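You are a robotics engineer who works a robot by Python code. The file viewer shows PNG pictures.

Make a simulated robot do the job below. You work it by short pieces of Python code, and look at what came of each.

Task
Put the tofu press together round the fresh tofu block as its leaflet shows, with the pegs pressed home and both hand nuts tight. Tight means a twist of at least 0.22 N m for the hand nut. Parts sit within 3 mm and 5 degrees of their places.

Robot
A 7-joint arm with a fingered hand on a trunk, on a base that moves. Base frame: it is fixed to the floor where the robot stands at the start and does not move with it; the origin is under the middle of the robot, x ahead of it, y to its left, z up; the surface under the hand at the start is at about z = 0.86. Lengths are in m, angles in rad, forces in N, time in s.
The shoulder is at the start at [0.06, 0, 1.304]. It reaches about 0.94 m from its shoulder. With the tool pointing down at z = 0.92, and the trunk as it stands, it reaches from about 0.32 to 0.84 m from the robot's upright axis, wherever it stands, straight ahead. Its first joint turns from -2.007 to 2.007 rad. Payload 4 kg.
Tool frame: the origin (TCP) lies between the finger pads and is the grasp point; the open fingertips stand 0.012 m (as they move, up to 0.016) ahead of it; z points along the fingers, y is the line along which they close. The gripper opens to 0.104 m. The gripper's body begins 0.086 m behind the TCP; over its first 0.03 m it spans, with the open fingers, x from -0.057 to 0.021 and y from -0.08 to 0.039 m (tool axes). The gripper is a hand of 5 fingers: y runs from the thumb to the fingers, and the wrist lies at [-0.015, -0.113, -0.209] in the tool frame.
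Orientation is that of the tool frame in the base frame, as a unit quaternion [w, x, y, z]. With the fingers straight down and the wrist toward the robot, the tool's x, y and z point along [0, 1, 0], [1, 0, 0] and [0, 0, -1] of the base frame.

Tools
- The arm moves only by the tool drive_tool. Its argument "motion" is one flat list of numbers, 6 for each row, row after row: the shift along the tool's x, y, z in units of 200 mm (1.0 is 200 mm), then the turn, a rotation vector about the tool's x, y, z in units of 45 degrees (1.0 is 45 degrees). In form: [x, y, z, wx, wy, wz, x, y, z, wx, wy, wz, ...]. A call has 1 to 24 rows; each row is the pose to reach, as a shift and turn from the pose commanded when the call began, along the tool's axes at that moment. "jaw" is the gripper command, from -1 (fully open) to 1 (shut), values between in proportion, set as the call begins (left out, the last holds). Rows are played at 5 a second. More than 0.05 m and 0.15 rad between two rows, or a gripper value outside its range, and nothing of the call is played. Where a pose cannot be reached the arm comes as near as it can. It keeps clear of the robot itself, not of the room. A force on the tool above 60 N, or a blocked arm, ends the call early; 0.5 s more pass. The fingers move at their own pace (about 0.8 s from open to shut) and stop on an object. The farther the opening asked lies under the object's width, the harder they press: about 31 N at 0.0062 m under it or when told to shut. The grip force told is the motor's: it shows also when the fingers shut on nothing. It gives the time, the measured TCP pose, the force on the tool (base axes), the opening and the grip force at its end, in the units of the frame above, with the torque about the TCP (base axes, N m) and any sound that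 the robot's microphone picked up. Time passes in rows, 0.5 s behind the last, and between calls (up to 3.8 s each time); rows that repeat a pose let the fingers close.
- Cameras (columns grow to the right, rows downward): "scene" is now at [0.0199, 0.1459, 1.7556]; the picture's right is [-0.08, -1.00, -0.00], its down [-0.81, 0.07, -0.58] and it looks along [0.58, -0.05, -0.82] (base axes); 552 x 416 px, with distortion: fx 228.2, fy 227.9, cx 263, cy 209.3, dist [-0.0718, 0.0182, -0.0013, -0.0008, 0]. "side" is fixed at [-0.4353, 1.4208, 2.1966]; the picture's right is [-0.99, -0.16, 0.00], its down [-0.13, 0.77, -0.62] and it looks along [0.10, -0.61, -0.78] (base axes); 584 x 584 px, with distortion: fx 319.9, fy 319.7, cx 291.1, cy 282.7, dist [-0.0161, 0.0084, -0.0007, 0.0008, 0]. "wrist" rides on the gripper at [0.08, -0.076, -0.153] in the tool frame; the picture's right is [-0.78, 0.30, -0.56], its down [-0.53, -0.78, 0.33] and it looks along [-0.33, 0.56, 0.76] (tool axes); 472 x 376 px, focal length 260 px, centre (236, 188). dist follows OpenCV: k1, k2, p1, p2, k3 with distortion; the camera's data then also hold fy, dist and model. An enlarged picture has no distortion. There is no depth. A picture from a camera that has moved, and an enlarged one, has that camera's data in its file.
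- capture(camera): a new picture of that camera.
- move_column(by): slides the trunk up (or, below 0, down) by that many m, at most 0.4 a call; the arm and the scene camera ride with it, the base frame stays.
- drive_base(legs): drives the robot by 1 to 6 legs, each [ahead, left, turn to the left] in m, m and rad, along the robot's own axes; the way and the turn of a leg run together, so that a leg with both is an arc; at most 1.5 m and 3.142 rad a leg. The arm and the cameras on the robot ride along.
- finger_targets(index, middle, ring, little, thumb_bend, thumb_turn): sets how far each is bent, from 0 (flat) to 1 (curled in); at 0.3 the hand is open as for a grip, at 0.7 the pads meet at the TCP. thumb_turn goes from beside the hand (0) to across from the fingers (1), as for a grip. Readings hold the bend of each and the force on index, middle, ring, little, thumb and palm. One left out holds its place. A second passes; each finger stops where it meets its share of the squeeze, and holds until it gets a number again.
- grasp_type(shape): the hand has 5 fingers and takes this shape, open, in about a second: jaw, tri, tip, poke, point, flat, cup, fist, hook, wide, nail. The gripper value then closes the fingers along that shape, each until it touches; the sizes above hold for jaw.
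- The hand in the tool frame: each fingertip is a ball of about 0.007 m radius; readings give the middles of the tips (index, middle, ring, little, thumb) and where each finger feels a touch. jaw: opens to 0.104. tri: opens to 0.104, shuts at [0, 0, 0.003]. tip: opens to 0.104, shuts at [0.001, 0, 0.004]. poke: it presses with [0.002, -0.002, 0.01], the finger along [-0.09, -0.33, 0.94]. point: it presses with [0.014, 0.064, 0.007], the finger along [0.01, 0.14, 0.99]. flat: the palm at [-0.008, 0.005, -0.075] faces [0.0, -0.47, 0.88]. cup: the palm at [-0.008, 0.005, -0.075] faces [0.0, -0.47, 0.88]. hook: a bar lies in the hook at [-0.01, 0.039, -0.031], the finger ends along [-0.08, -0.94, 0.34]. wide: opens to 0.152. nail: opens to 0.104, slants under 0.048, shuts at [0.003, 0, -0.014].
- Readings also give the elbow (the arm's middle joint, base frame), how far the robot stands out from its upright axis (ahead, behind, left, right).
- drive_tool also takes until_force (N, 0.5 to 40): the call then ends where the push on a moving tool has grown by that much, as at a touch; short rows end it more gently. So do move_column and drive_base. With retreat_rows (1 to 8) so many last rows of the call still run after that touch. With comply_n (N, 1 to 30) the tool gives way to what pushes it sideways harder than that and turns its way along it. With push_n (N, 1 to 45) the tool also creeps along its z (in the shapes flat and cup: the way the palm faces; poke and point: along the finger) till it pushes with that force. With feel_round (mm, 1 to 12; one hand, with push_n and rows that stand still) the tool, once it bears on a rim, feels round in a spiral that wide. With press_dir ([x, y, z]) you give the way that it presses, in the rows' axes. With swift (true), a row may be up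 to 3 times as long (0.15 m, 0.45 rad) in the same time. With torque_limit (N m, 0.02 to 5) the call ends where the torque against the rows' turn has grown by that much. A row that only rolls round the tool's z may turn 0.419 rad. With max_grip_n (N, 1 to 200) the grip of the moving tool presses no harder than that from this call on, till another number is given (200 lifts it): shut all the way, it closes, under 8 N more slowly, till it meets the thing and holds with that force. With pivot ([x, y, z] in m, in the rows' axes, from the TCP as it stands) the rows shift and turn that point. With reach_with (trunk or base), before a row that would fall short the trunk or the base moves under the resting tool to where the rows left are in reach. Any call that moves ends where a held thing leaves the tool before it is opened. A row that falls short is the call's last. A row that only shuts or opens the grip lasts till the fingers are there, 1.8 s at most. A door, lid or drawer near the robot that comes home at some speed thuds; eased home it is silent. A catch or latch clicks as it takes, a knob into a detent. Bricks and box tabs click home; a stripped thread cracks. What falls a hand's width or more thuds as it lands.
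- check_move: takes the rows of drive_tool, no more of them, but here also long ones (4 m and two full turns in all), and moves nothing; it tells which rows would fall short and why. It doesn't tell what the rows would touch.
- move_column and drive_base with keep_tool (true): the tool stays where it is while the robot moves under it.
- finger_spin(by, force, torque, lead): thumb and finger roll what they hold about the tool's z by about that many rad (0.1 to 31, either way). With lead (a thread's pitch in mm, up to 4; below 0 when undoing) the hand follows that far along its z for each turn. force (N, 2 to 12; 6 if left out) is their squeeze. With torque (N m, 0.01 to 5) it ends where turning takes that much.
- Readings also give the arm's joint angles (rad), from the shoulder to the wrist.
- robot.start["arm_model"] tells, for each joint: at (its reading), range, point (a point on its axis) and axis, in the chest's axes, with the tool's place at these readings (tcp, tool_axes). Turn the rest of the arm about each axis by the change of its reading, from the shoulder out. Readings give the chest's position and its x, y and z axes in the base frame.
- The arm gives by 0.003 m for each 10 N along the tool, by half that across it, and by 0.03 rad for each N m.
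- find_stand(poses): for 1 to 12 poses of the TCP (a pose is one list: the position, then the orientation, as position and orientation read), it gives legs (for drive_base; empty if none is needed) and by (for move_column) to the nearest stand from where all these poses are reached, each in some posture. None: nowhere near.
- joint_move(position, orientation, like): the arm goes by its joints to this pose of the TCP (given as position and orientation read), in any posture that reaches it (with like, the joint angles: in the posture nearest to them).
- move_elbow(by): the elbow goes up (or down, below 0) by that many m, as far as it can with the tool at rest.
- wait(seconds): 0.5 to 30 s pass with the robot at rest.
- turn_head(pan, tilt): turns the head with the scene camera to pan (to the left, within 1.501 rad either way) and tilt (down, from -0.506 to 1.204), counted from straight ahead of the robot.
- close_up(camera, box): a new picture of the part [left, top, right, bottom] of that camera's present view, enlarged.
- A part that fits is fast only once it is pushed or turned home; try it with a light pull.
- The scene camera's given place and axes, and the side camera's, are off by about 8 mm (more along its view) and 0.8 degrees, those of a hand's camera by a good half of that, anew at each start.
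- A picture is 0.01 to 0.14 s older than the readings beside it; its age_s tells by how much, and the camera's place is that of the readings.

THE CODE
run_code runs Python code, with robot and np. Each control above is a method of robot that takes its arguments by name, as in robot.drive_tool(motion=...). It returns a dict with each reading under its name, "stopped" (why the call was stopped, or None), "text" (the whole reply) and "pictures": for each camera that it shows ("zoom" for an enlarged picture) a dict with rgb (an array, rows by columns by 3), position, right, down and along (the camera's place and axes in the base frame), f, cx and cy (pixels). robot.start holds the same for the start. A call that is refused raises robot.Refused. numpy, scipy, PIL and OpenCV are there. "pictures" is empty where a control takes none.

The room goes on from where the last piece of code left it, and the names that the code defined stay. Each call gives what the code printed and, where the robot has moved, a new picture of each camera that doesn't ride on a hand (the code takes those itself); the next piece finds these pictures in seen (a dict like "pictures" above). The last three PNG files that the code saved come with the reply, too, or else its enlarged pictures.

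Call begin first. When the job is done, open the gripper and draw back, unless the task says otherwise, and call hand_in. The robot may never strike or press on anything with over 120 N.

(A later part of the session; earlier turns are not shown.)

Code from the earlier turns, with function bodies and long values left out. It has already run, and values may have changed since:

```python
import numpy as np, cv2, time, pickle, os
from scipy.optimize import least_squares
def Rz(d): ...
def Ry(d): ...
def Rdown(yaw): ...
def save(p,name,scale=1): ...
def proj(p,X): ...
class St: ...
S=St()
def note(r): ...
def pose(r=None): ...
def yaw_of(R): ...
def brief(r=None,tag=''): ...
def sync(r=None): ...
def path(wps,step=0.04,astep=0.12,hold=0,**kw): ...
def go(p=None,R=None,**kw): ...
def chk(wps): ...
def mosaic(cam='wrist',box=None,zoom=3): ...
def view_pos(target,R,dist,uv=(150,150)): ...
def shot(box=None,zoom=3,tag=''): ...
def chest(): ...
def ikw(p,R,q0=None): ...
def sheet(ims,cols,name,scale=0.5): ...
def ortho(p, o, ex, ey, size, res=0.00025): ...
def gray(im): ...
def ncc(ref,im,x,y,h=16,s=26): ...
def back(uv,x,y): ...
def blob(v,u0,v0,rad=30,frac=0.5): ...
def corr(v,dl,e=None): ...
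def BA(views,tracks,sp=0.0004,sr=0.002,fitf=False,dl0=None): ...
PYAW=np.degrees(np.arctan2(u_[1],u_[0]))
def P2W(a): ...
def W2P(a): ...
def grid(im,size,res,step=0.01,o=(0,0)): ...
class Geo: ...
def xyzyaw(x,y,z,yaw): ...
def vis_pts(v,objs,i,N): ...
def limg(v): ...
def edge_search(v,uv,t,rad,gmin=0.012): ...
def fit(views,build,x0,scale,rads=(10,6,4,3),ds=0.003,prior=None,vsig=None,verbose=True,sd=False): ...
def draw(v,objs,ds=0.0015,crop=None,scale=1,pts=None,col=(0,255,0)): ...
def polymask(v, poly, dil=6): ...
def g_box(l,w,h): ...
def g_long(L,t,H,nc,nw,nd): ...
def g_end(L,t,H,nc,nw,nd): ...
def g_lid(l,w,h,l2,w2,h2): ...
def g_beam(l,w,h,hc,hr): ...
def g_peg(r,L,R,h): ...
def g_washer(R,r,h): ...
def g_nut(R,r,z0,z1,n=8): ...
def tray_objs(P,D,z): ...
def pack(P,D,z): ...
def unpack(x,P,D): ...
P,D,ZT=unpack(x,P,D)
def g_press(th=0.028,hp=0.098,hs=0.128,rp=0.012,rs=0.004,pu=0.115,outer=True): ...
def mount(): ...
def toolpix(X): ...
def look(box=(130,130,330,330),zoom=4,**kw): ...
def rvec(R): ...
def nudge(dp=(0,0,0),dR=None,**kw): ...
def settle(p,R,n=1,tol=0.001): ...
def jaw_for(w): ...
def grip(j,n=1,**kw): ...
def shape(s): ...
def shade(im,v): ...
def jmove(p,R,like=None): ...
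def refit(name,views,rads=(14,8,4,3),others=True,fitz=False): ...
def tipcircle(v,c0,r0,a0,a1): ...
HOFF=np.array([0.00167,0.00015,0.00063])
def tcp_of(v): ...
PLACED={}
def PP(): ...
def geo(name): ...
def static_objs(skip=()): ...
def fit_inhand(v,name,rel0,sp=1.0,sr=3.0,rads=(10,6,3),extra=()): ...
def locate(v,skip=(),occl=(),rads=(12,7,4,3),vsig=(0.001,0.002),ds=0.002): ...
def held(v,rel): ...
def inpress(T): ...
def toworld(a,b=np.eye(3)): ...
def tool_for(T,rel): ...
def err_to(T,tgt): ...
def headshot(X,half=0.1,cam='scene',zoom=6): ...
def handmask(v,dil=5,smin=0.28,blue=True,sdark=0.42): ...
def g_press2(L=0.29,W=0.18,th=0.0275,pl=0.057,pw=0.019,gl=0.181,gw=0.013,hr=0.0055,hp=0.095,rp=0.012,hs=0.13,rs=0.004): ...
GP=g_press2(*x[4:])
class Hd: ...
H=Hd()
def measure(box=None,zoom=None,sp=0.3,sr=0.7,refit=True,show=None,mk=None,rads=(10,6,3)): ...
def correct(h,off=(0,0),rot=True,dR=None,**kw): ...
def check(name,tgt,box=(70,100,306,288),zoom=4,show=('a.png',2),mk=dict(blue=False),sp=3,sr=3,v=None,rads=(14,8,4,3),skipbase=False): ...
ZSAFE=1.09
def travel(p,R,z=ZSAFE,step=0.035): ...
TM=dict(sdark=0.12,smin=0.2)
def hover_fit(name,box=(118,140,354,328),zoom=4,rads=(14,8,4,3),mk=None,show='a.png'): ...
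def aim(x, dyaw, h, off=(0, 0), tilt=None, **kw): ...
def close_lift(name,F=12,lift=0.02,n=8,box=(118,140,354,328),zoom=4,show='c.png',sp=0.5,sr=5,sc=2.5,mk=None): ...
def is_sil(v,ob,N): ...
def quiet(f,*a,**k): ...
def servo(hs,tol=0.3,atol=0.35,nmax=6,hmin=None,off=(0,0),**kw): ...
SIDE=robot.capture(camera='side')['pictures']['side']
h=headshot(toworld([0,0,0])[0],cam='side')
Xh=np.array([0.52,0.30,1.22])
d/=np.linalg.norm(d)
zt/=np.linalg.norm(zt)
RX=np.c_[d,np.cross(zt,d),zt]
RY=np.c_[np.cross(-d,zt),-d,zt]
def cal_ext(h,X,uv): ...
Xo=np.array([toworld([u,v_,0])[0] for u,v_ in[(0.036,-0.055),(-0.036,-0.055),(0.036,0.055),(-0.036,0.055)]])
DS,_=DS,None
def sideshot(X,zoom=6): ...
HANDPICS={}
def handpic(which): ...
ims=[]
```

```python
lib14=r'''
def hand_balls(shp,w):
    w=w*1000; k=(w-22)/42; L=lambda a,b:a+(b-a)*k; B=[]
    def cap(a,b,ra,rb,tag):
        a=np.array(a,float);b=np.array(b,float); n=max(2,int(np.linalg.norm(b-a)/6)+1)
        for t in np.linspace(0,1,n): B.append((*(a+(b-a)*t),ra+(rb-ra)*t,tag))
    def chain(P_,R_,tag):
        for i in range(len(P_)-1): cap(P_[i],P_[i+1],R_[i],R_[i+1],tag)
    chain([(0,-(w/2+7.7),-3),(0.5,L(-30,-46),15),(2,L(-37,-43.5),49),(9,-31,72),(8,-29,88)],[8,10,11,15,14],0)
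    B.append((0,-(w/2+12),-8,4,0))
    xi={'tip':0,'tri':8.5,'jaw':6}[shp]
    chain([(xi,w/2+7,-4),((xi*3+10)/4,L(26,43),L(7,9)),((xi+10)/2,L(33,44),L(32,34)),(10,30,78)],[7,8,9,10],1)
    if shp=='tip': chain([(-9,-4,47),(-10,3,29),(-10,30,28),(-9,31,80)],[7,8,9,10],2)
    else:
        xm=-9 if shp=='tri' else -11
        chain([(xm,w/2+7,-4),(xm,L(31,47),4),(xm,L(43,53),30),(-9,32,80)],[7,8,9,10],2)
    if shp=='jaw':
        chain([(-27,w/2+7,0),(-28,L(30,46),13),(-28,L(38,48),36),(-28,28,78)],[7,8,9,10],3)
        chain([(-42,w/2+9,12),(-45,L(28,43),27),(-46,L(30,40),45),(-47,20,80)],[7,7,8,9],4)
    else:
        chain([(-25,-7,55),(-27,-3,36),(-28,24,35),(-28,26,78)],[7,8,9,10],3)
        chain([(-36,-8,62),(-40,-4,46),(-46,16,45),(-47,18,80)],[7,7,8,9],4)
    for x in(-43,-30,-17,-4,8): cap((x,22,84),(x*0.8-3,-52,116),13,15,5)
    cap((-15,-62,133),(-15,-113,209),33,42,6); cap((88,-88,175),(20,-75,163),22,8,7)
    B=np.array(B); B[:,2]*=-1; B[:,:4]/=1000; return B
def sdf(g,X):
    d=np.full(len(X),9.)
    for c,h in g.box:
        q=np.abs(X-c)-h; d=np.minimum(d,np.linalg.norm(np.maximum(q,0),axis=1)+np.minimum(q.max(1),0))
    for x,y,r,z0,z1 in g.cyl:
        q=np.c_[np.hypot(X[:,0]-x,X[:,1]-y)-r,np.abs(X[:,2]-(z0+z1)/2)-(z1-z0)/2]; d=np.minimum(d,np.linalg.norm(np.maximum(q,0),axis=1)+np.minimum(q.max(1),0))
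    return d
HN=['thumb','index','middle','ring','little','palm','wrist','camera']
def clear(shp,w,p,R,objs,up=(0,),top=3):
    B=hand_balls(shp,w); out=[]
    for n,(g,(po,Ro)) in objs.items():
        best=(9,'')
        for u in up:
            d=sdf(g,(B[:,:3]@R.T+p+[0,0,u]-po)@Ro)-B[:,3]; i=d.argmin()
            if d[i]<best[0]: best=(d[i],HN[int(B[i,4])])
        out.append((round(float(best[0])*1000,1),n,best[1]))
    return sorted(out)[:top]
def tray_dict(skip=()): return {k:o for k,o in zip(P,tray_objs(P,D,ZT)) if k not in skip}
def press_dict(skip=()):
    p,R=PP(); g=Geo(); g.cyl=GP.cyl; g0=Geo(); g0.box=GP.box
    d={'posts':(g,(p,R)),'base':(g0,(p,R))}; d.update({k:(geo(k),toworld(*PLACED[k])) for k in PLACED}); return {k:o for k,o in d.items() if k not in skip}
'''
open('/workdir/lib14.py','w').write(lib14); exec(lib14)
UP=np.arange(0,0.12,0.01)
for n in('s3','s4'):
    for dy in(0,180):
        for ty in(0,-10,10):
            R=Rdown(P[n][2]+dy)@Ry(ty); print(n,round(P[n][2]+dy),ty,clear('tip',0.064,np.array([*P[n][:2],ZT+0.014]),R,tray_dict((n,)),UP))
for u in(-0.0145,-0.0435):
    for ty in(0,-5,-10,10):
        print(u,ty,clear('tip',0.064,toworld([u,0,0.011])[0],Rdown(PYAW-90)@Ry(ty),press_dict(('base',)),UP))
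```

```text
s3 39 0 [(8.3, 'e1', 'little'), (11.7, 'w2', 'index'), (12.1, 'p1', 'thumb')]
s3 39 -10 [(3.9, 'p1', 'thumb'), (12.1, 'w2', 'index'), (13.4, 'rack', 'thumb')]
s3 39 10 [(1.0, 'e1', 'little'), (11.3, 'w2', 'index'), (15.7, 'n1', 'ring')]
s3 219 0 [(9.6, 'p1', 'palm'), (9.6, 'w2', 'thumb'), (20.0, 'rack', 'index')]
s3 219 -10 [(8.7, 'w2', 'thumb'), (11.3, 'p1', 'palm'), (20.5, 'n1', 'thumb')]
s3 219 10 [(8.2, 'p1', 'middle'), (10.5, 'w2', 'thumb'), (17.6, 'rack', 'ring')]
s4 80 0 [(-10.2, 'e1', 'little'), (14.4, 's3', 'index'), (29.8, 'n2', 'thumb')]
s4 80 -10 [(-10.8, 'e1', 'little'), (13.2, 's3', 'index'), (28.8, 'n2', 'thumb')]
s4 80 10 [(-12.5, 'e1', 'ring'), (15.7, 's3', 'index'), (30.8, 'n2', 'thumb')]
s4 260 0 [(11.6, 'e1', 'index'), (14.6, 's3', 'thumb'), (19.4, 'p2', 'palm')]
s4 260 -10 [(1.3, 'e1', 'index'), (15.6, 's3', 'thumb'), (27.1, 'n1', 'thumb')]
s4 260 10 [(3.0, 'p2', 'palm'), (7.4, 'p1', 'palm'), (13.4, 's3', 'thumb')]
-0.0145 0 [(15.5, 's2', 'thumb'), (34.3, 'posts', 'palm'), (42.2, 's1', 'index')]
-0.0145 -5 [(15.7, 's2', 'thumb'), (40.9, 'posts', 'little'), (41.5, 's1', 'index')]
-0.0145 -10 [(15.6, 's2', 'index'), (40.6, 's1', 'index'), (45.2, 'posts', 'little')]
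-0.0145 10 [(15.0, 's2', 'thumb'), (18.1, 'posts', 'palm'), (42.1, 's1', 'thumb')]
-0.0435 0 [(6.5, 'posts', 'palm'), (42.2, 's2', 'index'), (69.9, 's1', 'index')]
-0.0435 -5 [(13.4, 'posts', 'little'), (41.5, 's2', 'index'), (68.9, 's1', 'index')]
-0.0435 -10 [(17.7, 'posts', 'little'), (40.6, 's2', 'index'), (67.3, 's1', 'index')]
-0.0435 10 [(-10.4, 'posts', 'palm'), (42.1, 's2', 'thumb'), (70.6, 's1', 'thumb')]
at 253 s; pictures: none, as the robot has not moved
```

```python
lib15=r'''
def stand(y,dn=0.0,keep=False):
    c,Rc=chest(); tgt=np.array([0.01+0.25*(y-0.052)+dn,y,0]); d=Rc.T@(tgt-[c[0],c[1],0]); hd=np.arctan2(Rc[1,0],Rc[0,0])
    if np.hypot(d[0],d[1])<0.015: return
    r=note(robot.drive_base(legs=[[float(d[0]),float(d[1]),float(-hd)]],**({'keep_tool':True} if keep else {})))
    if r['stopped']: print('BASE',r['stopped'])
    sync(); print('  base at',r['chest position'])
def approach(name,dyaw,h,tilt=np.eye(3),off=(0,0),z=None):
    R=Rdown(P[name][2]+dyaw); p=np.array([*P[name][:2],ZT+h])+R@[off[0],off[1],0]; R=R@tilt
    travel(p,R,z or ZSAFE); return p,R
'''
open('/workdir/lib15.py','w').write(lib15); exec(lib15)
r=go([0.56,0.15,1.12],Rdown(30)); shape('tip'); grip(jaw_for(0.064),4)
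stand(0.03)
tilt=Ry(-3)
p,R=approach('s3',0,0.014,tilt); print(S.last['joint angles'])
r=go(p+[0,0,0.10],R,step=0.02,hold=1); settle(p+[0,0,0.10],R); brief()
x=hover_fit('s3',box=(90,160,326,348)); print(S.last['joint angles'])
```

```text
base at [0.0039, 0.029, 1.2937]
[0.115, 1.089, -0.688, 1.155, 1.4, 1.127, -1.843]
 p [ 0.6714 -0.1684  0.9794] yaw 38.66 z [ 0.0302 -0.0433 -0.9986] F [-0.2, -0.4, 0.4] T [0.0, 0.01, 0.01] open 0.0636 gf 0.1 ff [0.1, 0.1, 0.0, 0.1, 0.1, 0.0] stop None 
  fit: n 156 median px 0.32 in 1px 0.96
  refit s3 [ 0.6731 -0.1679 39.015   0.8641] shift mm [ 2.2 -0.3] sd [0.186  0.0535 0.1179 0.4123]
  part in tool frame [  5.6  -0.2 114.8] tips [[-0.0002, 0.0387, 0.0043], [-0.0095, -0.0049, -0.0467], [0.0, -0.0395, 0.0028]]
[0.166, 1.285, -0.602, 1.103, 1.508, 1.021, -1.979]
at 265 s; pictures: scene, side, a.png
```

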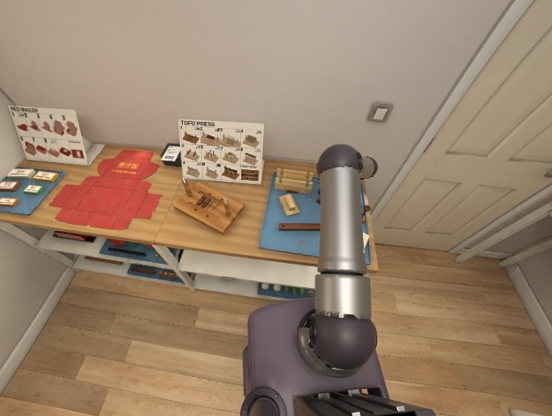

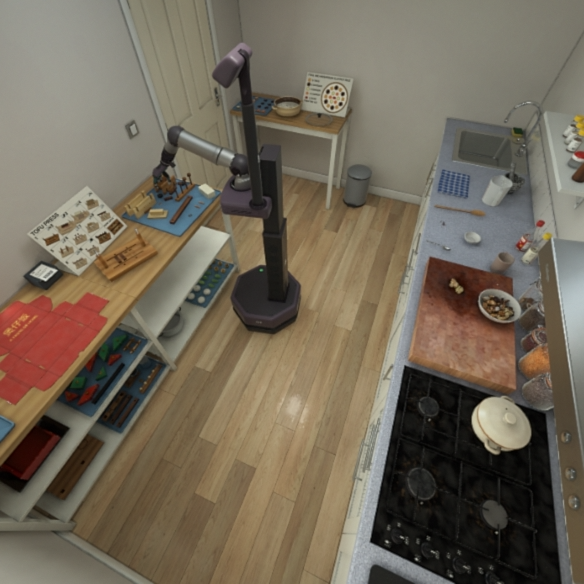

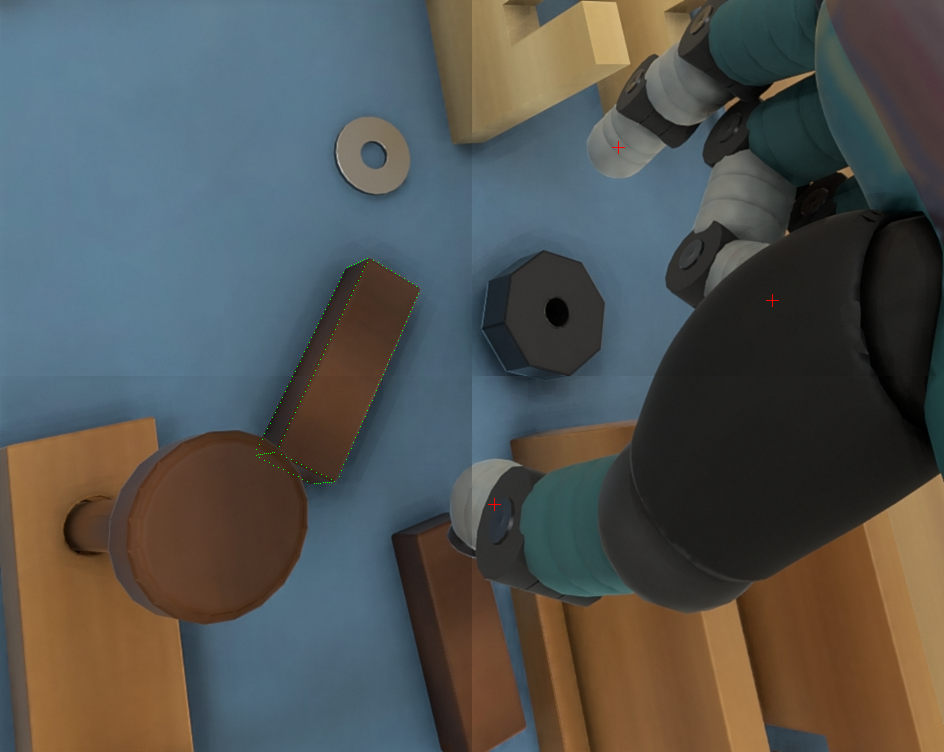

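```python
r=aim(x,0,0.06,tilt=tilt,step=0.005,until_force=3); brief()
x=hover_fit('s3')
r=aim(x,0,0.032,tilt=tilt,step=0.004,until_force=3); brief()
x=hover_fit('s3',show='b.png')
```

```text
p [ 0.6707 -0.1685  0.9246] yaw 39.44 z [ 0.0347 -0.0341 -0.9988] F [0.6, -0.2, 0.6] T [0.01, 0.0, 0.01] open 0.0636 gf 0.0 ff [0.0, 0.1, 0.0, 0.0, 0.0, 0.0] stop None 
  fit: n 110 median px 0.17 in 1px 0.93
  refit s3 [ 0.6705 -0.1677 39.1307  0.8656] shift mm [-0.4 -0.1] sd [0.4507 0.0538 0.1491 0.652 ]
  part in tool frame [ 3.3 -0.3 58.4] tips [[-0.0002, 0.0387, 0.0043], [-0.0095, -0.0049, -0.0467], [0.0, -0.0395, 0.0028]]
 p [ 0.671  -0.1699  0.8985] yaw 38.93 z [ 0.041  -0.044  -0.9982] F [-0.1, 0.0, -0.2] T [0.03, -0.02, 0.03] open 0.0636 gf 0.0 ff [0.1, 0.1, 0.0, 0.0, 0.0, 0.1] stop None 
  fit: n 102 median px 0.25 in 1px 0.93
  refit s3 [ 0.6705 -0.1686 39.0046  0.8662] shift mm [-0.3 -1. ] sd [0.4612 0.0552 0.164  0.5873]
  part in tool frame [ 2.3 -0.4 32.6] tips [[-0.0002, 0.0387, 0.0043], [-0.0095, -0.0049, -0.0467], [0.0, -0.0395, 0.0028]]
at 269 s; pictures: scene, side, a.png, b.png
```

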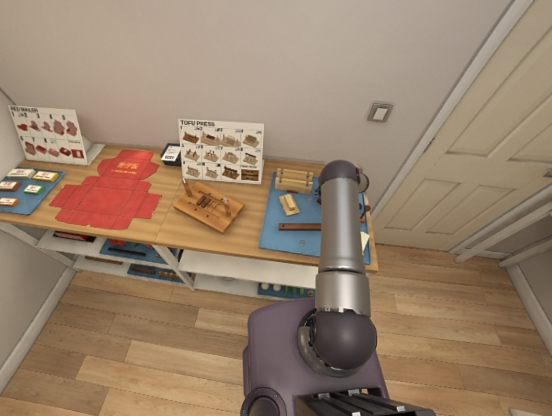

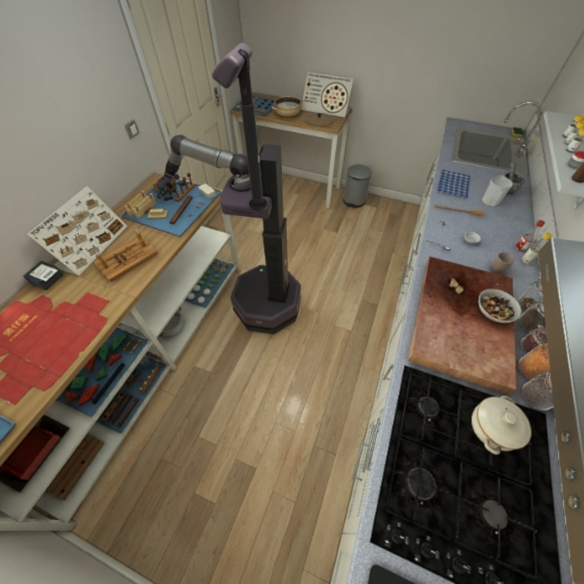

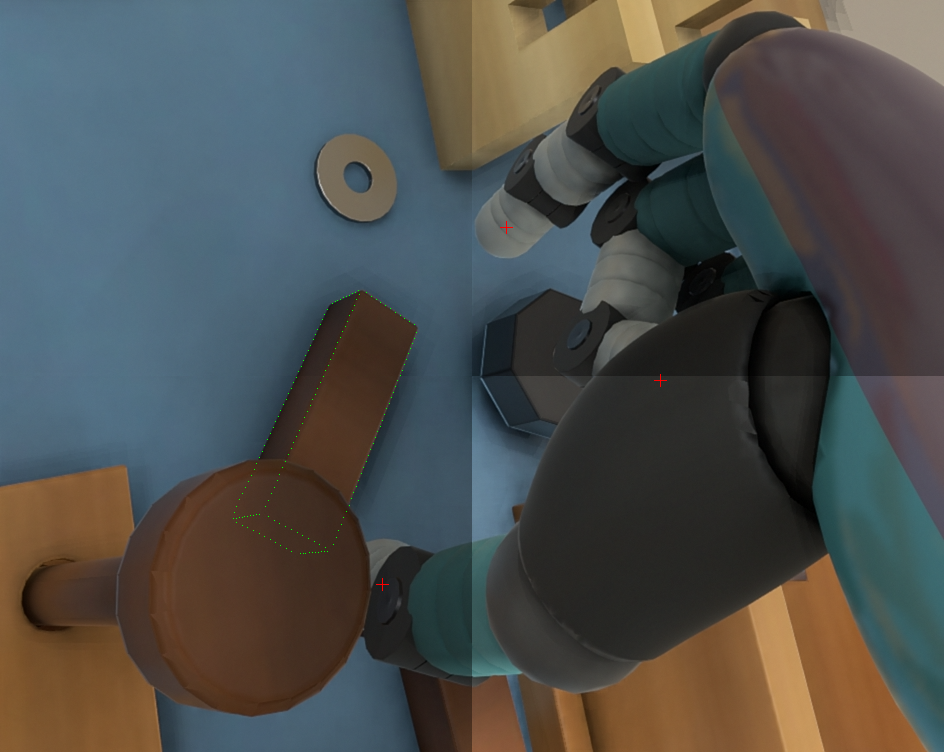

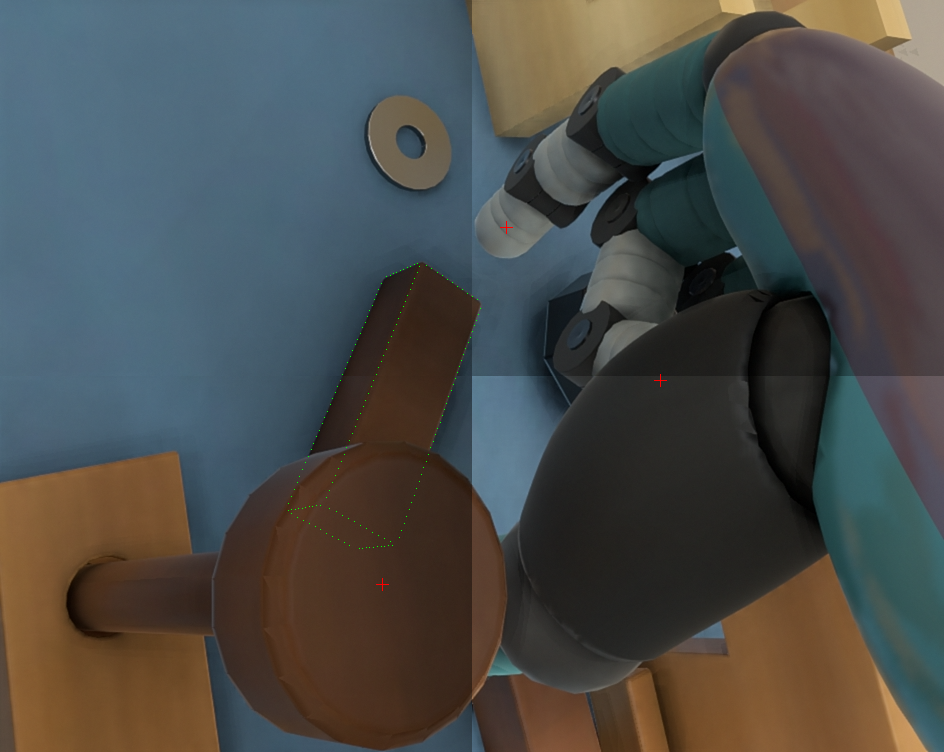

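```python
def descend(name,dyaw,h,tilt=None,off=(0,0),tolz=0.0008,tolxy=0.0012,n=4,**kw):
    for i in range(n):
        r=aim(H.x,dyaw,h,tilt=tilt,off=off,step=0.002 if i==0 else 0.001,until_force=3)
        if r['stopped']: brief()
        x=quiet(hover_fit,name,**kw); t,Rt=tcp_of(H.v)
        d=t-(np.array([x[0],x[1],x[3]+h])+Rdown(x[2]+dyaw)@[off[0],off[1],0])
        if r['stopped']: return False
        if abs(d[2])<tolz and np.abs(d[:2]).max()<tolxy: return True
    return False
ok=descend('s3',0,0.0143,tilt); print(ok)
if ok:
    REL=close_lift('s3',lift=0.012)
```

```text
refit s3 [ 0.6722 -0.1684 38.869   0.8641] shift mm [ 1.4 -0.8] sd [0.422  0.0805 0.1536 0.47  ]
  part in tool frame [-0.2  0.5 14.8] tips [[-0.0002, 0.0387, 0.0043], [-0.0095, -0.0049, -0.0467], [0.0, -0.0395, 0.0028]]
True
 p [ 0.6717 -0.1682  0.8786] yaw 39.02 z [ 0.0303 -0.0388 -0.9988] F [0.22, -0.07, 0.02] T [0.0, 0.02, 0.0] open 0.0502 gf 12.4 ff [11.8, 0.0, 0.0, 0.1, 11.9, 0.0] stop None 
[[0.0, 0.0324, 0.0042], [-0.0086, -0.0027, -0.0579], [-0.0254, -0.005, -0.0643], [-0.0373, -0.0061, -0.0705], [-0.0003, -0.0332, 0.0032]]
  fit: n 93 median px 0.10 in 1px 0.83
  refit s3 [ 0.6732 -0.1676 39.0259  0.8646] shift mm [0.9 0.8] sd [0.4139 0.0875 0.1457 0.4458]
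  part in tool frame [-0.4  1.6 14.1] tips [[0.0, 0.0324, 0.0042], [-0.0086, -0.0027, -0.0579], [-0.0003, -0.0332, 0.0032]]
 p [ 0.6712 -0.1687  0.8894] yaw 39.02 z [ 0.0303 -0.0388 -0.9988] F [0.11, -0.1, 0.05] T [0.01, -0.02, -0.03] open 0.0502 gf 12.2 ff [11.9, 0.0, 0.0, 0.0, 11.8, 0.0] stop None 
  fit: n 158 median px 0.15 in 1px 0.78
  in hand change mm [ 0.03 -0.13  0.11] deg [-0.35 -0.8   0.33] sd [0.3  0.15 0.33 0.68 1.1  0.61]
(array([-0.0005,  0.0015,  0.014 ]), array([[ 0.0058,  0.9994, -0.0354],
       [ 1.    , -0.006 , -0.007 ],
       [-0.0072, -0.0353, -0.9993]]))
at 276 s; pictures: scene, side, a.png, c.png
```

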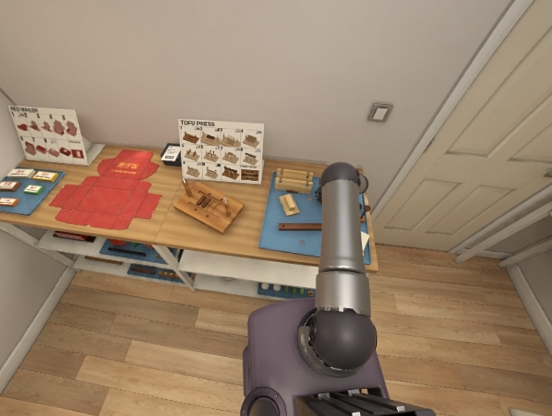

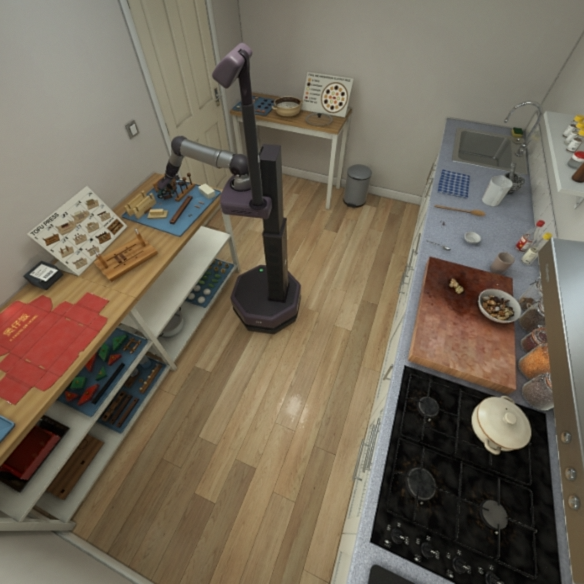

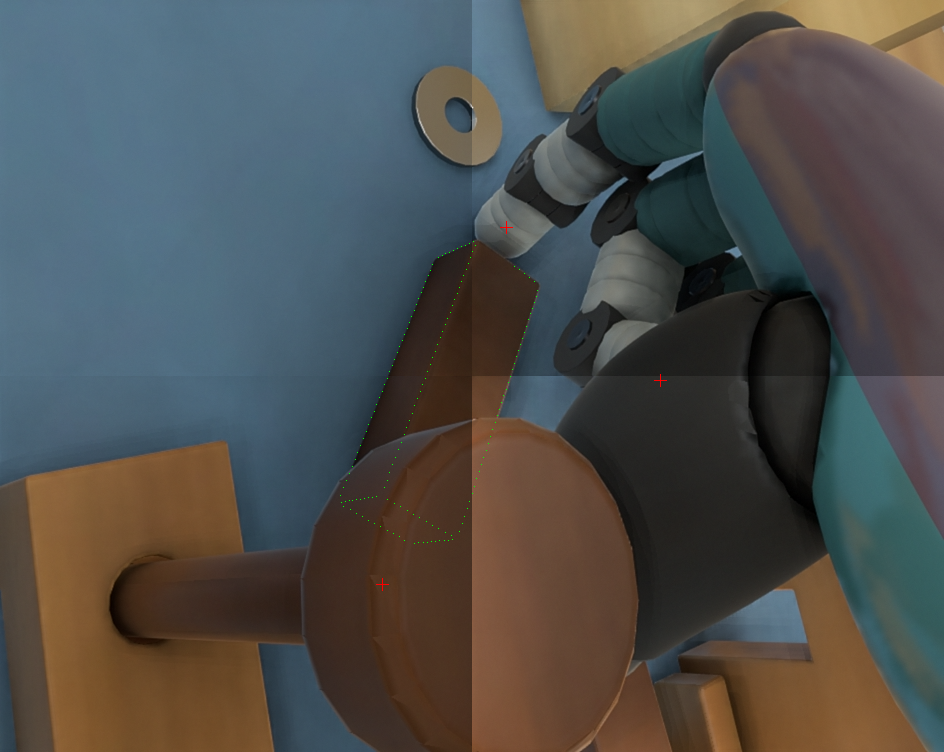

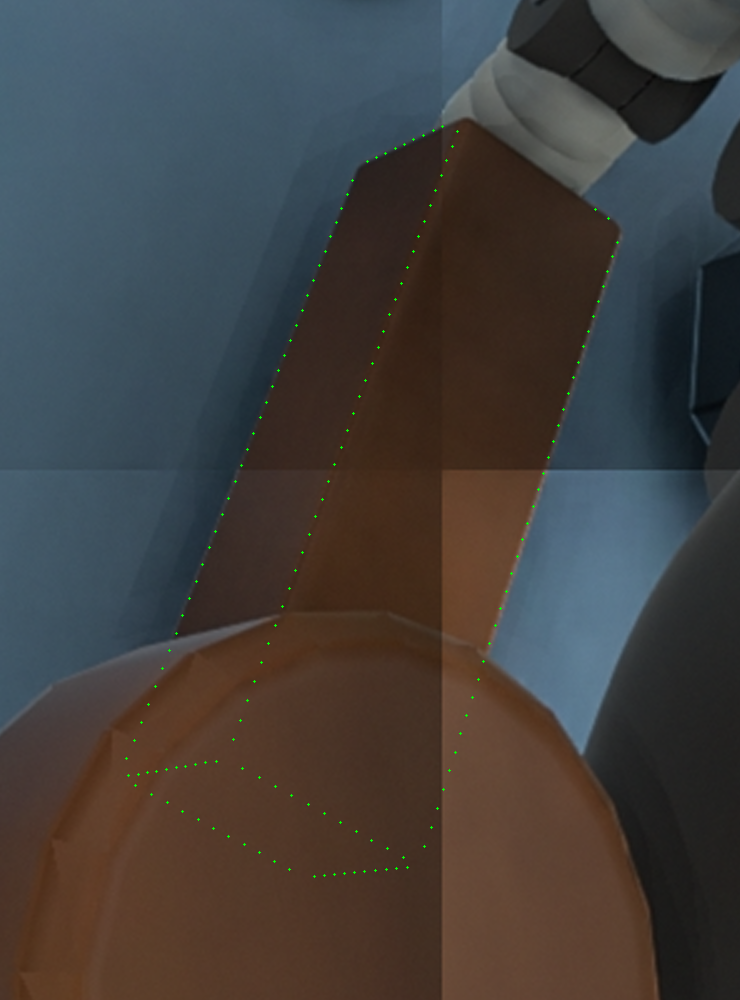

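```python
r=go([S.cp[0],S.cp[1],0.99],step=0.005,until_force=4); brief()
r=go([0.60,0.0,1.0],step=0.02) if False else go([S.cp[0],S.cp[1],1.09],step=0.02)
r=go([0.60,-0.03,1.09],step=0.03,hold=1); brief()
v=look((118,140,354,328),4,**TM); H.rel=fit_inhand(v,'s3',H.rel0,sp=1,sr=0.5); print(H.rel); save(draw(v,[(geo('s3'),held(v,H.rel))],crop=[0],scale=2.5),'c.png')
def to_press(hov,slow=0.02,ys=0.255,sp=0.5,sr=0.5,sc=2.5,z=None,refit=True):
    pt,Rt_=tool_for(toworld(H.tgt[0]+[0,0,hov],H.tgt[1]),H.rel); print(pt,yaw_of(Rt_),Rt_[:,2])
    stand(ys); travel(pt,Rt_,z or ZSAFE); brief(); print(S.last['joint angles'])
    pt=pt-Rt_@HOFF
    r=go(pt+[0,0,slow],Rt_,step=0.005,until_force=4)
    if not r['stopped']: r=go(pt,Rt_,step=0.004,hold=1,until_force=4)
    brief(); print(r['joint angles'])
    return quiet(measure,show=('a.png',sc),sp=sp,sr=sr,refit=refit)
H.tgt=(np.array([-0.0435,0,-0.006]),Rz(-90))
e=to_press(0.022)
```

```text
p [ 0.6716 -0.1687  0.9894] yaw 39.03 z [ 0.0329 -0.0379 -0.9987] F [0.4, 0.7, -0.2] T [-0.01, 0.01, -0.01] open 0.0502 gf 12.1 ff [11.8, 0.0, 0.1, 0.1, 11.8, 0.0] stop None 
 p [ 0.5974 -0.0314  1.0905] yaw 39.02 z [ 0.0303 -0.0388 -0.9988] F [0.2, 0.1, 0.0] T [0.02, -0.01, -0.03] open 0.0502 gf 12.0 ff [11.7, 0.1, 0.0, 0.1, 11.6, 0.0] stop None 
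  fit: n 188 median px 0.10 in 1px 0.84
  in hand change mm [-0.73 -0.06  1.09] deg [-0.01 -0.14  0.09] sd [0.2  0.05 0.27 0.38 0.29 0.17]
(array([-0.   ,  0.001,  0.013]), array([[ 0.0018,  0.9989, -0.0472],
       [ 1.    , -0.0019, -0.0019],
       [-0.0019, -0.0472, -0.9989]]))
[0.6656 0.346  0.9199] -34.276946097329066 [-0.0281 -0.038  -0.9989]
  base at [0.058, 0.2615, 1.2941]
 p [0.6668 0.346  1.0893] yaw -34.57 z [-0.0296 -0.0382 -0.9988] F [0.1, -0.1, -0.8] T [-0.01, -0.03, 0.0] open 0.0501 gf 11.7 ff [12.1, 0.1, 0.0, 0.0, 12.1, 0.0] stop None 
[-1.08, 1.23, -1.26, 1.655, 1.035, 0.625, 0.25]
 p [0.6635 0.3449 0.9218] yaw -34.31 z [-0.0296 -0.0382 -0.9988] F [0.9, 0.2, -0.2] T [-0.01, 0.01, 0.0] open 0.05 gf 11.7 ff [12.1, 0.1, 0.0, 0.0, 12.0, 0.0] stop None 
[-0.974, 1.491, -0.993, 1.557, 1.244, 0.363, 0.237]
  in hand change mm [-0.07 -0.07 -0.18] deg [0.05 0.36 0.07] sd [0.08 0.17 0.25 0.34 0.36 0.17]
  PART err mm [ 0.11  1.21 23.64] deg [0.34 0.28 0.19] | tcp [0.6647 0.3469 0.9217] cmd [0.6645 0.3447 0.9206]
at 300 s; pictures: scene, side, c.png, a.png
```

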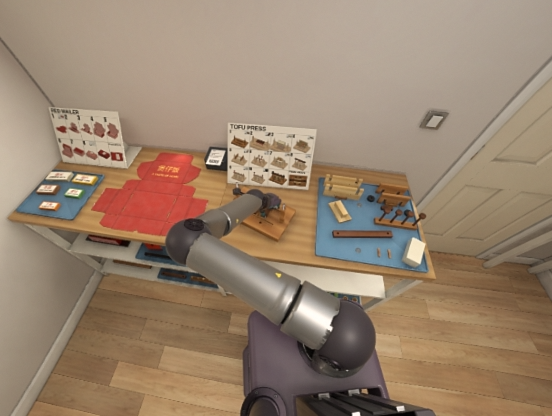

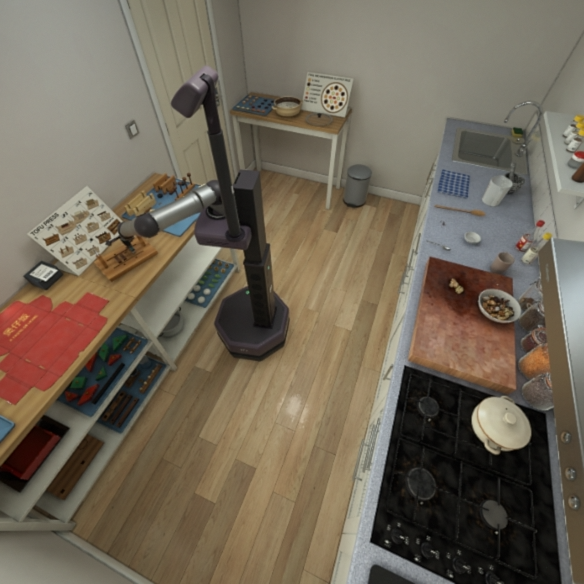

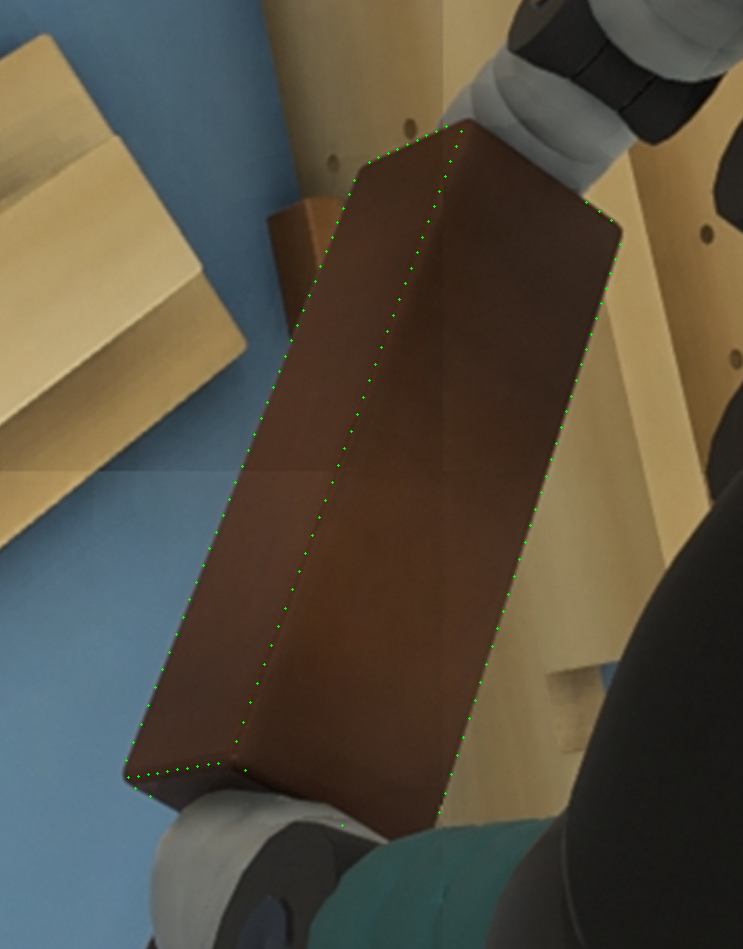

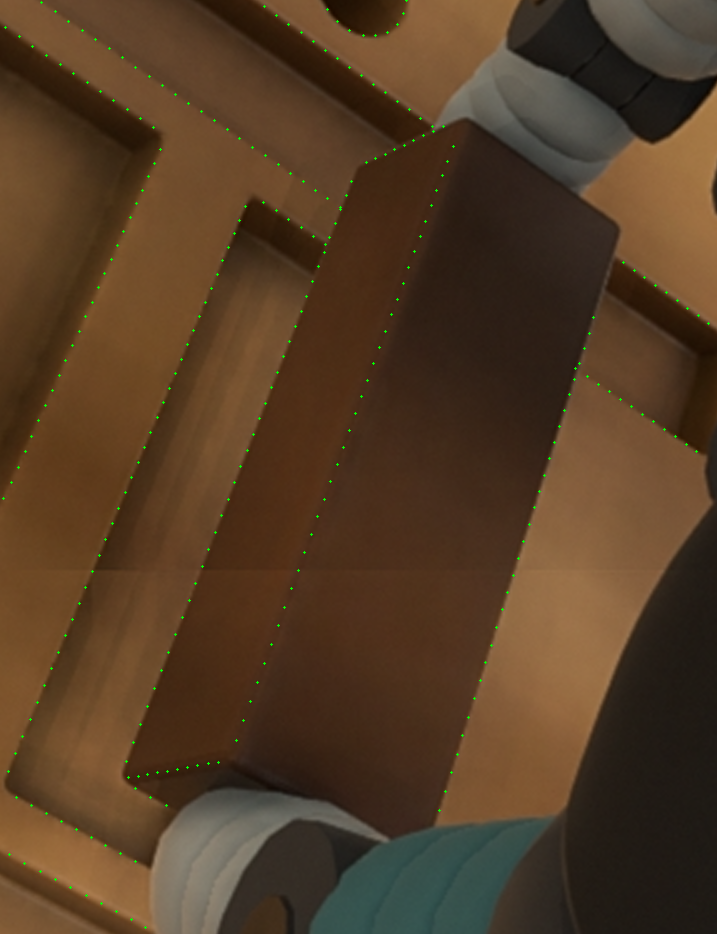

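```python
def along_ray(rel,dz):
    cp,cr=mount(); d=rel[0]+HOFF-cp; return rel[0]+d*dz/d[2],rel[1]
H.rel=along_ray(H.rel,0.0004); H.T=held(H.v,H.rel)
ok=servo([0.014,0.0082],tol=0.3,atol=0.4); print(ok)
if ok:
    r=nudge([0,0,-0.008],step=0.0007,until_force=2.5); brief()
    e=quiet(measure,refit=False,show=('a.png',2.5))
    if e[0][2]<5:
        r=grip(jaw_for(0.063),5); r=nudge([0,0,0.035],step=0.006,hold=1); brief()
        res=quiet(check,H.name,H.tgt,box=(70,150,306,338),rads=(5,3),sp=1,sr=1,show=('b.png',2.5))
```

```text
PART err mm [-0.47 -1.59 13.92] deg [-0.19 -0.02 -0.27] | tcp [0.6665 0.3451 0.9124] cmd [0.6653 0.3442 0.9114]
  PART err mm [1.12 0.07 7.05] deg [ 0.03 -0.19  0.18] | tcp [0.6661 0.3473 0.9055] cmd [0.6643 0.3455 0.9057]
  PART err mm [ 0.57 -0.26  7.46] deg [ 0.01 -0.28  0.2 ] | tcp [0.666  0.3466 0.906 ] cmd [0.6637 0.3445 0.9068]
  PART err mm [-0.35  0.08  9.5 ] deg [-0.04  0.23  0.16] | tcp [0.6653 0.3462 0.908 ] cmd [0.6632 0.3442 0.9076]
  PART err mm [-0.69  0.27  9.13] deg [-0.04  0.32  0.15] | tcp [0.6649 0.346  0.9076] cmd [0.6635 0.3445 0.9063]
  PART err mm [ 0.21 -0.24  7.96] deg [ 0.32 -0.13 -0.25] | tcp [0.6659 0.3463 0.9065] cmd [0.6641 0.3448 0.9053]
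True
 p [0.6658 0.3437 0.9039] yaw -34.67 z [-0.0271 -0.0345 -0.999 ] F [0.2, 0.7, 1.8] T [0.04, 0.01, 0.0] open 0.05 gf 12.3 ff [12.2, 0.0, 0.1, 0.1, 11.8, 0.1] stop stopped in row 8: the force on the tool changed by as much as was asked; the commanded pose now lies on the row's line, as far along as the tool got 
  PART err mm [0.66 0.02 4.84] deg [ 0.29 -0.07 -0.35] | tcp [0.6659 0.3469 0.9033] cmd [0.6658 0.3437 0.9039]
 p [0.6657 0.3435 0.9378] yaw -34.67 z [-0.0271 -0.0345 -0.999 ] F [-0.5, 0.4, 0.1] T [0.0, -0.01, -0.01] open 0.0627 gf 0.1 ff [0.0, 0.1, 0.0, 0.0, 0.1, 0.0] stop None 
  CHECK s3 mm [-0.66 -0.34 -0.56] deg [-0.15 -0.42  0.26] sd [0.08 0.34 0.42 0.43 0.27 0.18]
at 310 s; pictures: scene, side, a.png, b.png
```

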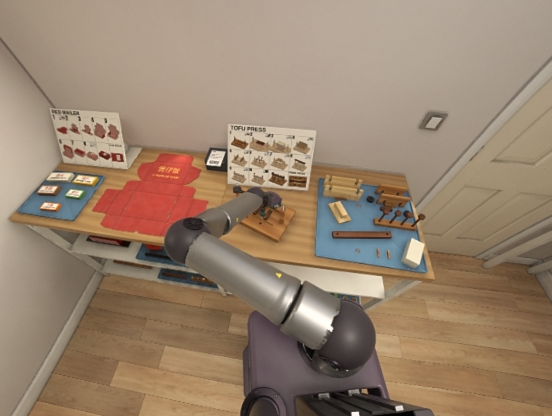

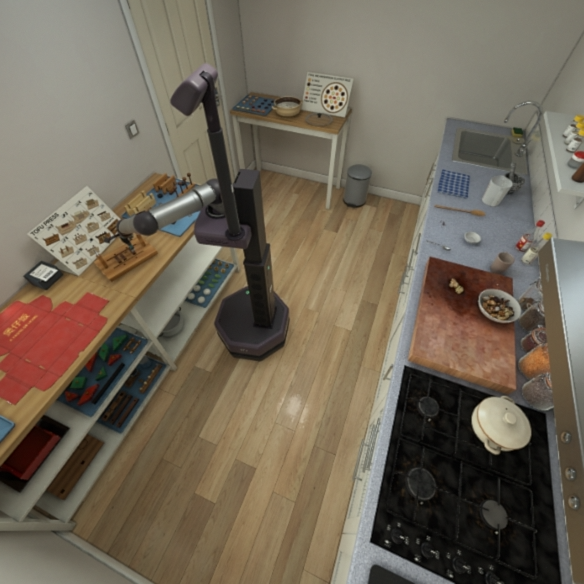

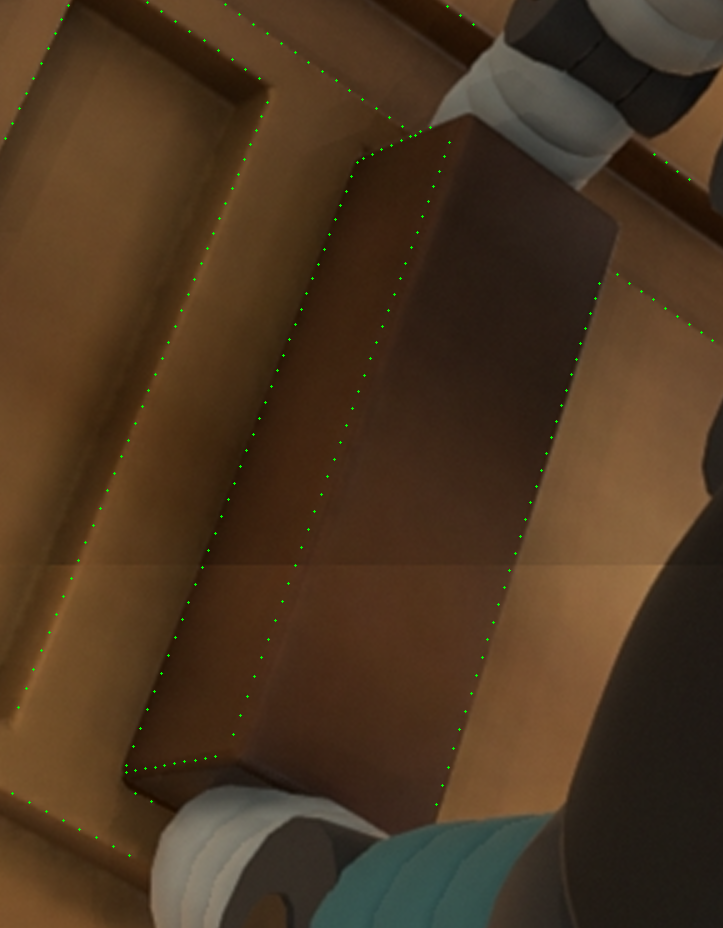

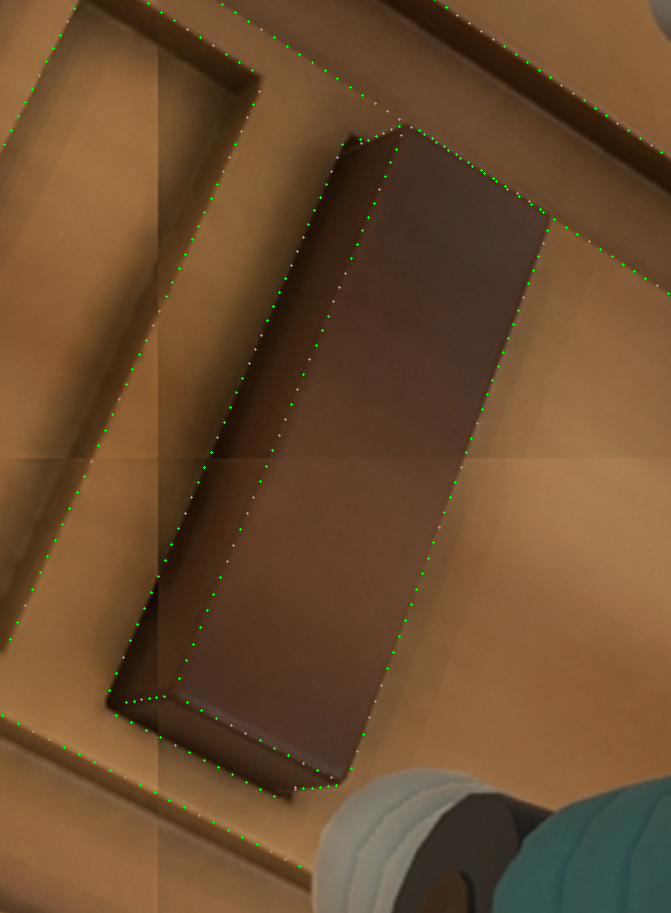

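```python
PLACED['s3']=H.tgt; P.pop('s3')
r=go([S.cp[0],S.cp[1],1.09],step=0.015)
r=go([0.62,0.12,1.11],Rdown(-60)); grip(jaw_for(0.064),3)
stand(0.08)
R=Rdown(P['s4'][2]-180); p=np.array([*P['s4'][:2],ZT+0.014])
print(ikw(p,R)); print(chk([(p+[0,0,0.22],R),(p,R)]))
p,R=approach('s4',-180,0.014); print(S.last['joint angles'])
r=go(p+[0,0,0.11],R,step=0.02,hold=1); settle(p+[0,0,0.11],R); brief()
x=hover_fit('s4',box=(90,160,326,348)); print(S.last['joint angles'],S.last['elbow'])
```

```text
base at [0.016, 0.0796, 1.3032]
(array([ 0.0766,  1.7667, -1.0667,  0.5593,  0.5174,  0.9679,  1.4966]), np.float64(2.5438405243138006e-16), np.float64(0.5243880973917796))
every row is in reach
fingertips at the last pose, as now bent (base frame): [[0.668, -0.282, 0.877], [0.666, -0.238, 0.928], [0.651, -0.232, 0.936], [0.64, -0.229, 0.943], [0.681, -0.204, 0.878]]
[-0.098, 1.517, -1.463, 0.866, 0.89, 1.185, 1.105]
 p [ 0.673  -0.2443  0.987 ] yaw -99.52 z [-0.0022 -0.0018 -1.    ] F [0.1, 0.3, -0.1] T [-0.02, -0.01, 0.01] open 0.0627 gf 0.0 ff [0.0, 0.0, 0.0, 0.0, 0.1, 0.0] stop None 
  fit: n 174 median px 0.42 in 1px 0.67
  refit s4 [ 0.6721 -0.2418 80.3069  0.8655] shift mm [-1.1  1.3] sd [0.1565 0.1134 0.1248 0.4351]
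  part in tool frame [ -0.2   0.3 122.3] tips [[0.0002, 0.0388, 0.0042], [-0.0093, -0.0044, -0.0469], [-0.0008, -0.0405, 0.0026]]
[-0.072, 1.677, -1.419, 0.81, 0.935, 1.084, 1.204] [0.4199, 0.101, 1.2617]
at 323 s; pictures: scene, side, a.png
```

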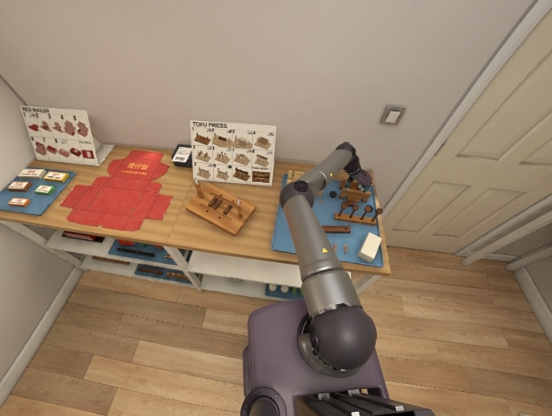

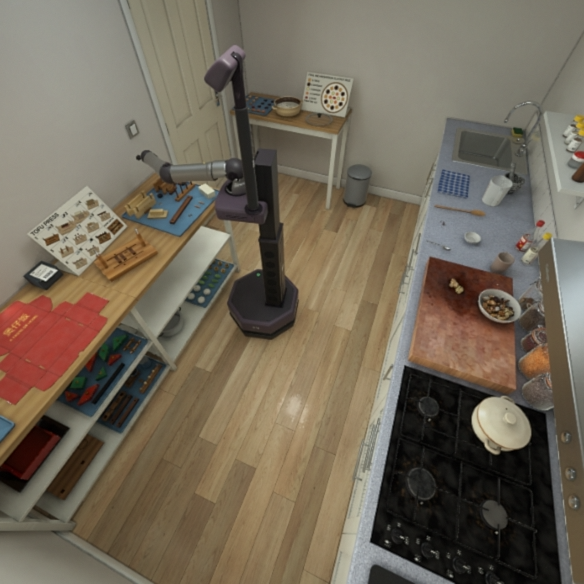

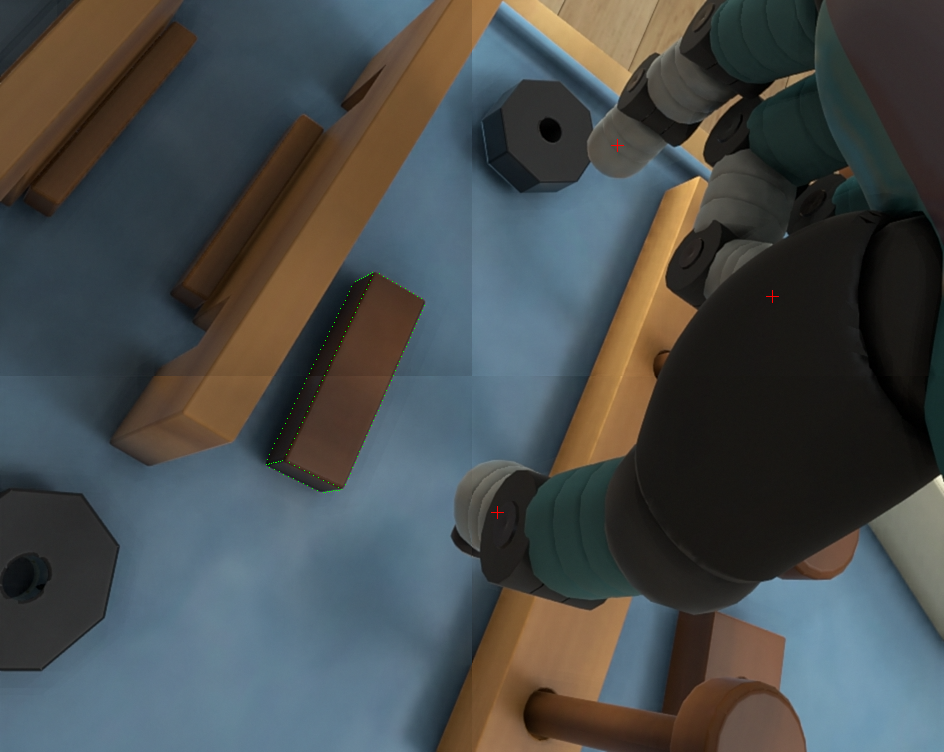

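```python
def hover_group(name,box=(118,140,354,328),zoom=4,mk=None,show='a.png',rads=(12,7,4,3),**kw):
    v=look(box,zoom,**(mk or TM)); ob=tray_objs(P,D,ZT)
    x,V=fit([v],lambda x:ob,[0],[1],rads=rads,ds=0.002,vsig=(0.001,0.002)); v=V[0]; print('  E',fit.E.round(2))
    H.v=v; H.x=np.r_[P[name],ZT]; t,Rt=tcp_of(v)
    if show: save(draw(v,ob,pts=t+np.array(S.last['fingertips'])[[0,1,4]]@Rt.T),show)
    print('  part in tool frame',(Rt.T@(np.array([*P[name][:2],ZT])-t)*1000).round(1)); return H.x
r=aim(x,-180,0.07,step=0.005,until_force=3); brief()
x=hover_fit('s4',show=None); x=hover_group('s4')
r=aim(x,-180,0.03,step=0.004,until_force=3); brief()
x=hover_group('s4',show='b.png')
```

```text
p [ 0.6747 -0.2448  0.9348] yaw -99.64 z [ 0.0065  0.0055 -1.    ] F [-0.5, -0.5, 0.3] T [-0.05, 0.01, 0.02] open 0.0627 gf 0.0 ff [0.0, 0.1, 0.0, 0.0, 0.0, 0.1] stop None 
  fit: n 174 median px 0.40 in 1px 0.76
  refit s4 [ 0.6723 -0.2427 80.303   0.8651] shift mm [-0.9  0.4] sd [0.1389 0.0962 0.1081 0.3174]
  part in tool frame [-2.6  0.6 70.8] tips [[0.0002, 0.0388, 0.0042], [-0.0093, -0.0044, -0.0469], [-0.0008, -0.0405, 0.0026]]
  fit: n 706 median px 0.41 in 1px 0.82
  E [[ 0.63 -0.46  0.23 -0.82  0.2   0.09]]
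  part in tool frame [-2.4  0.3 70.1]
 p [ 0.6721 -0.2435  0.8956] yaw -100.21 z [ 0.0036 -0.0043 -1.    ] F [0.5, 0.6, 0.3] T [0.01, 0.01, -0.01] open 0.0627 gf 0.1 ff [0.0, 0.1, 0.1, 0.1, 0.1, 0.0] stop None 
  fit: n 472 median px 0.58 in 1px 0.71
  E [[ 0.28 -0.91 -0.96 -0.37  2.09  0.11]]
  part in tool frame [ 0.4 -0.4 29. ]
at 329 s; pictures: scene, side, a.png, b.png
```

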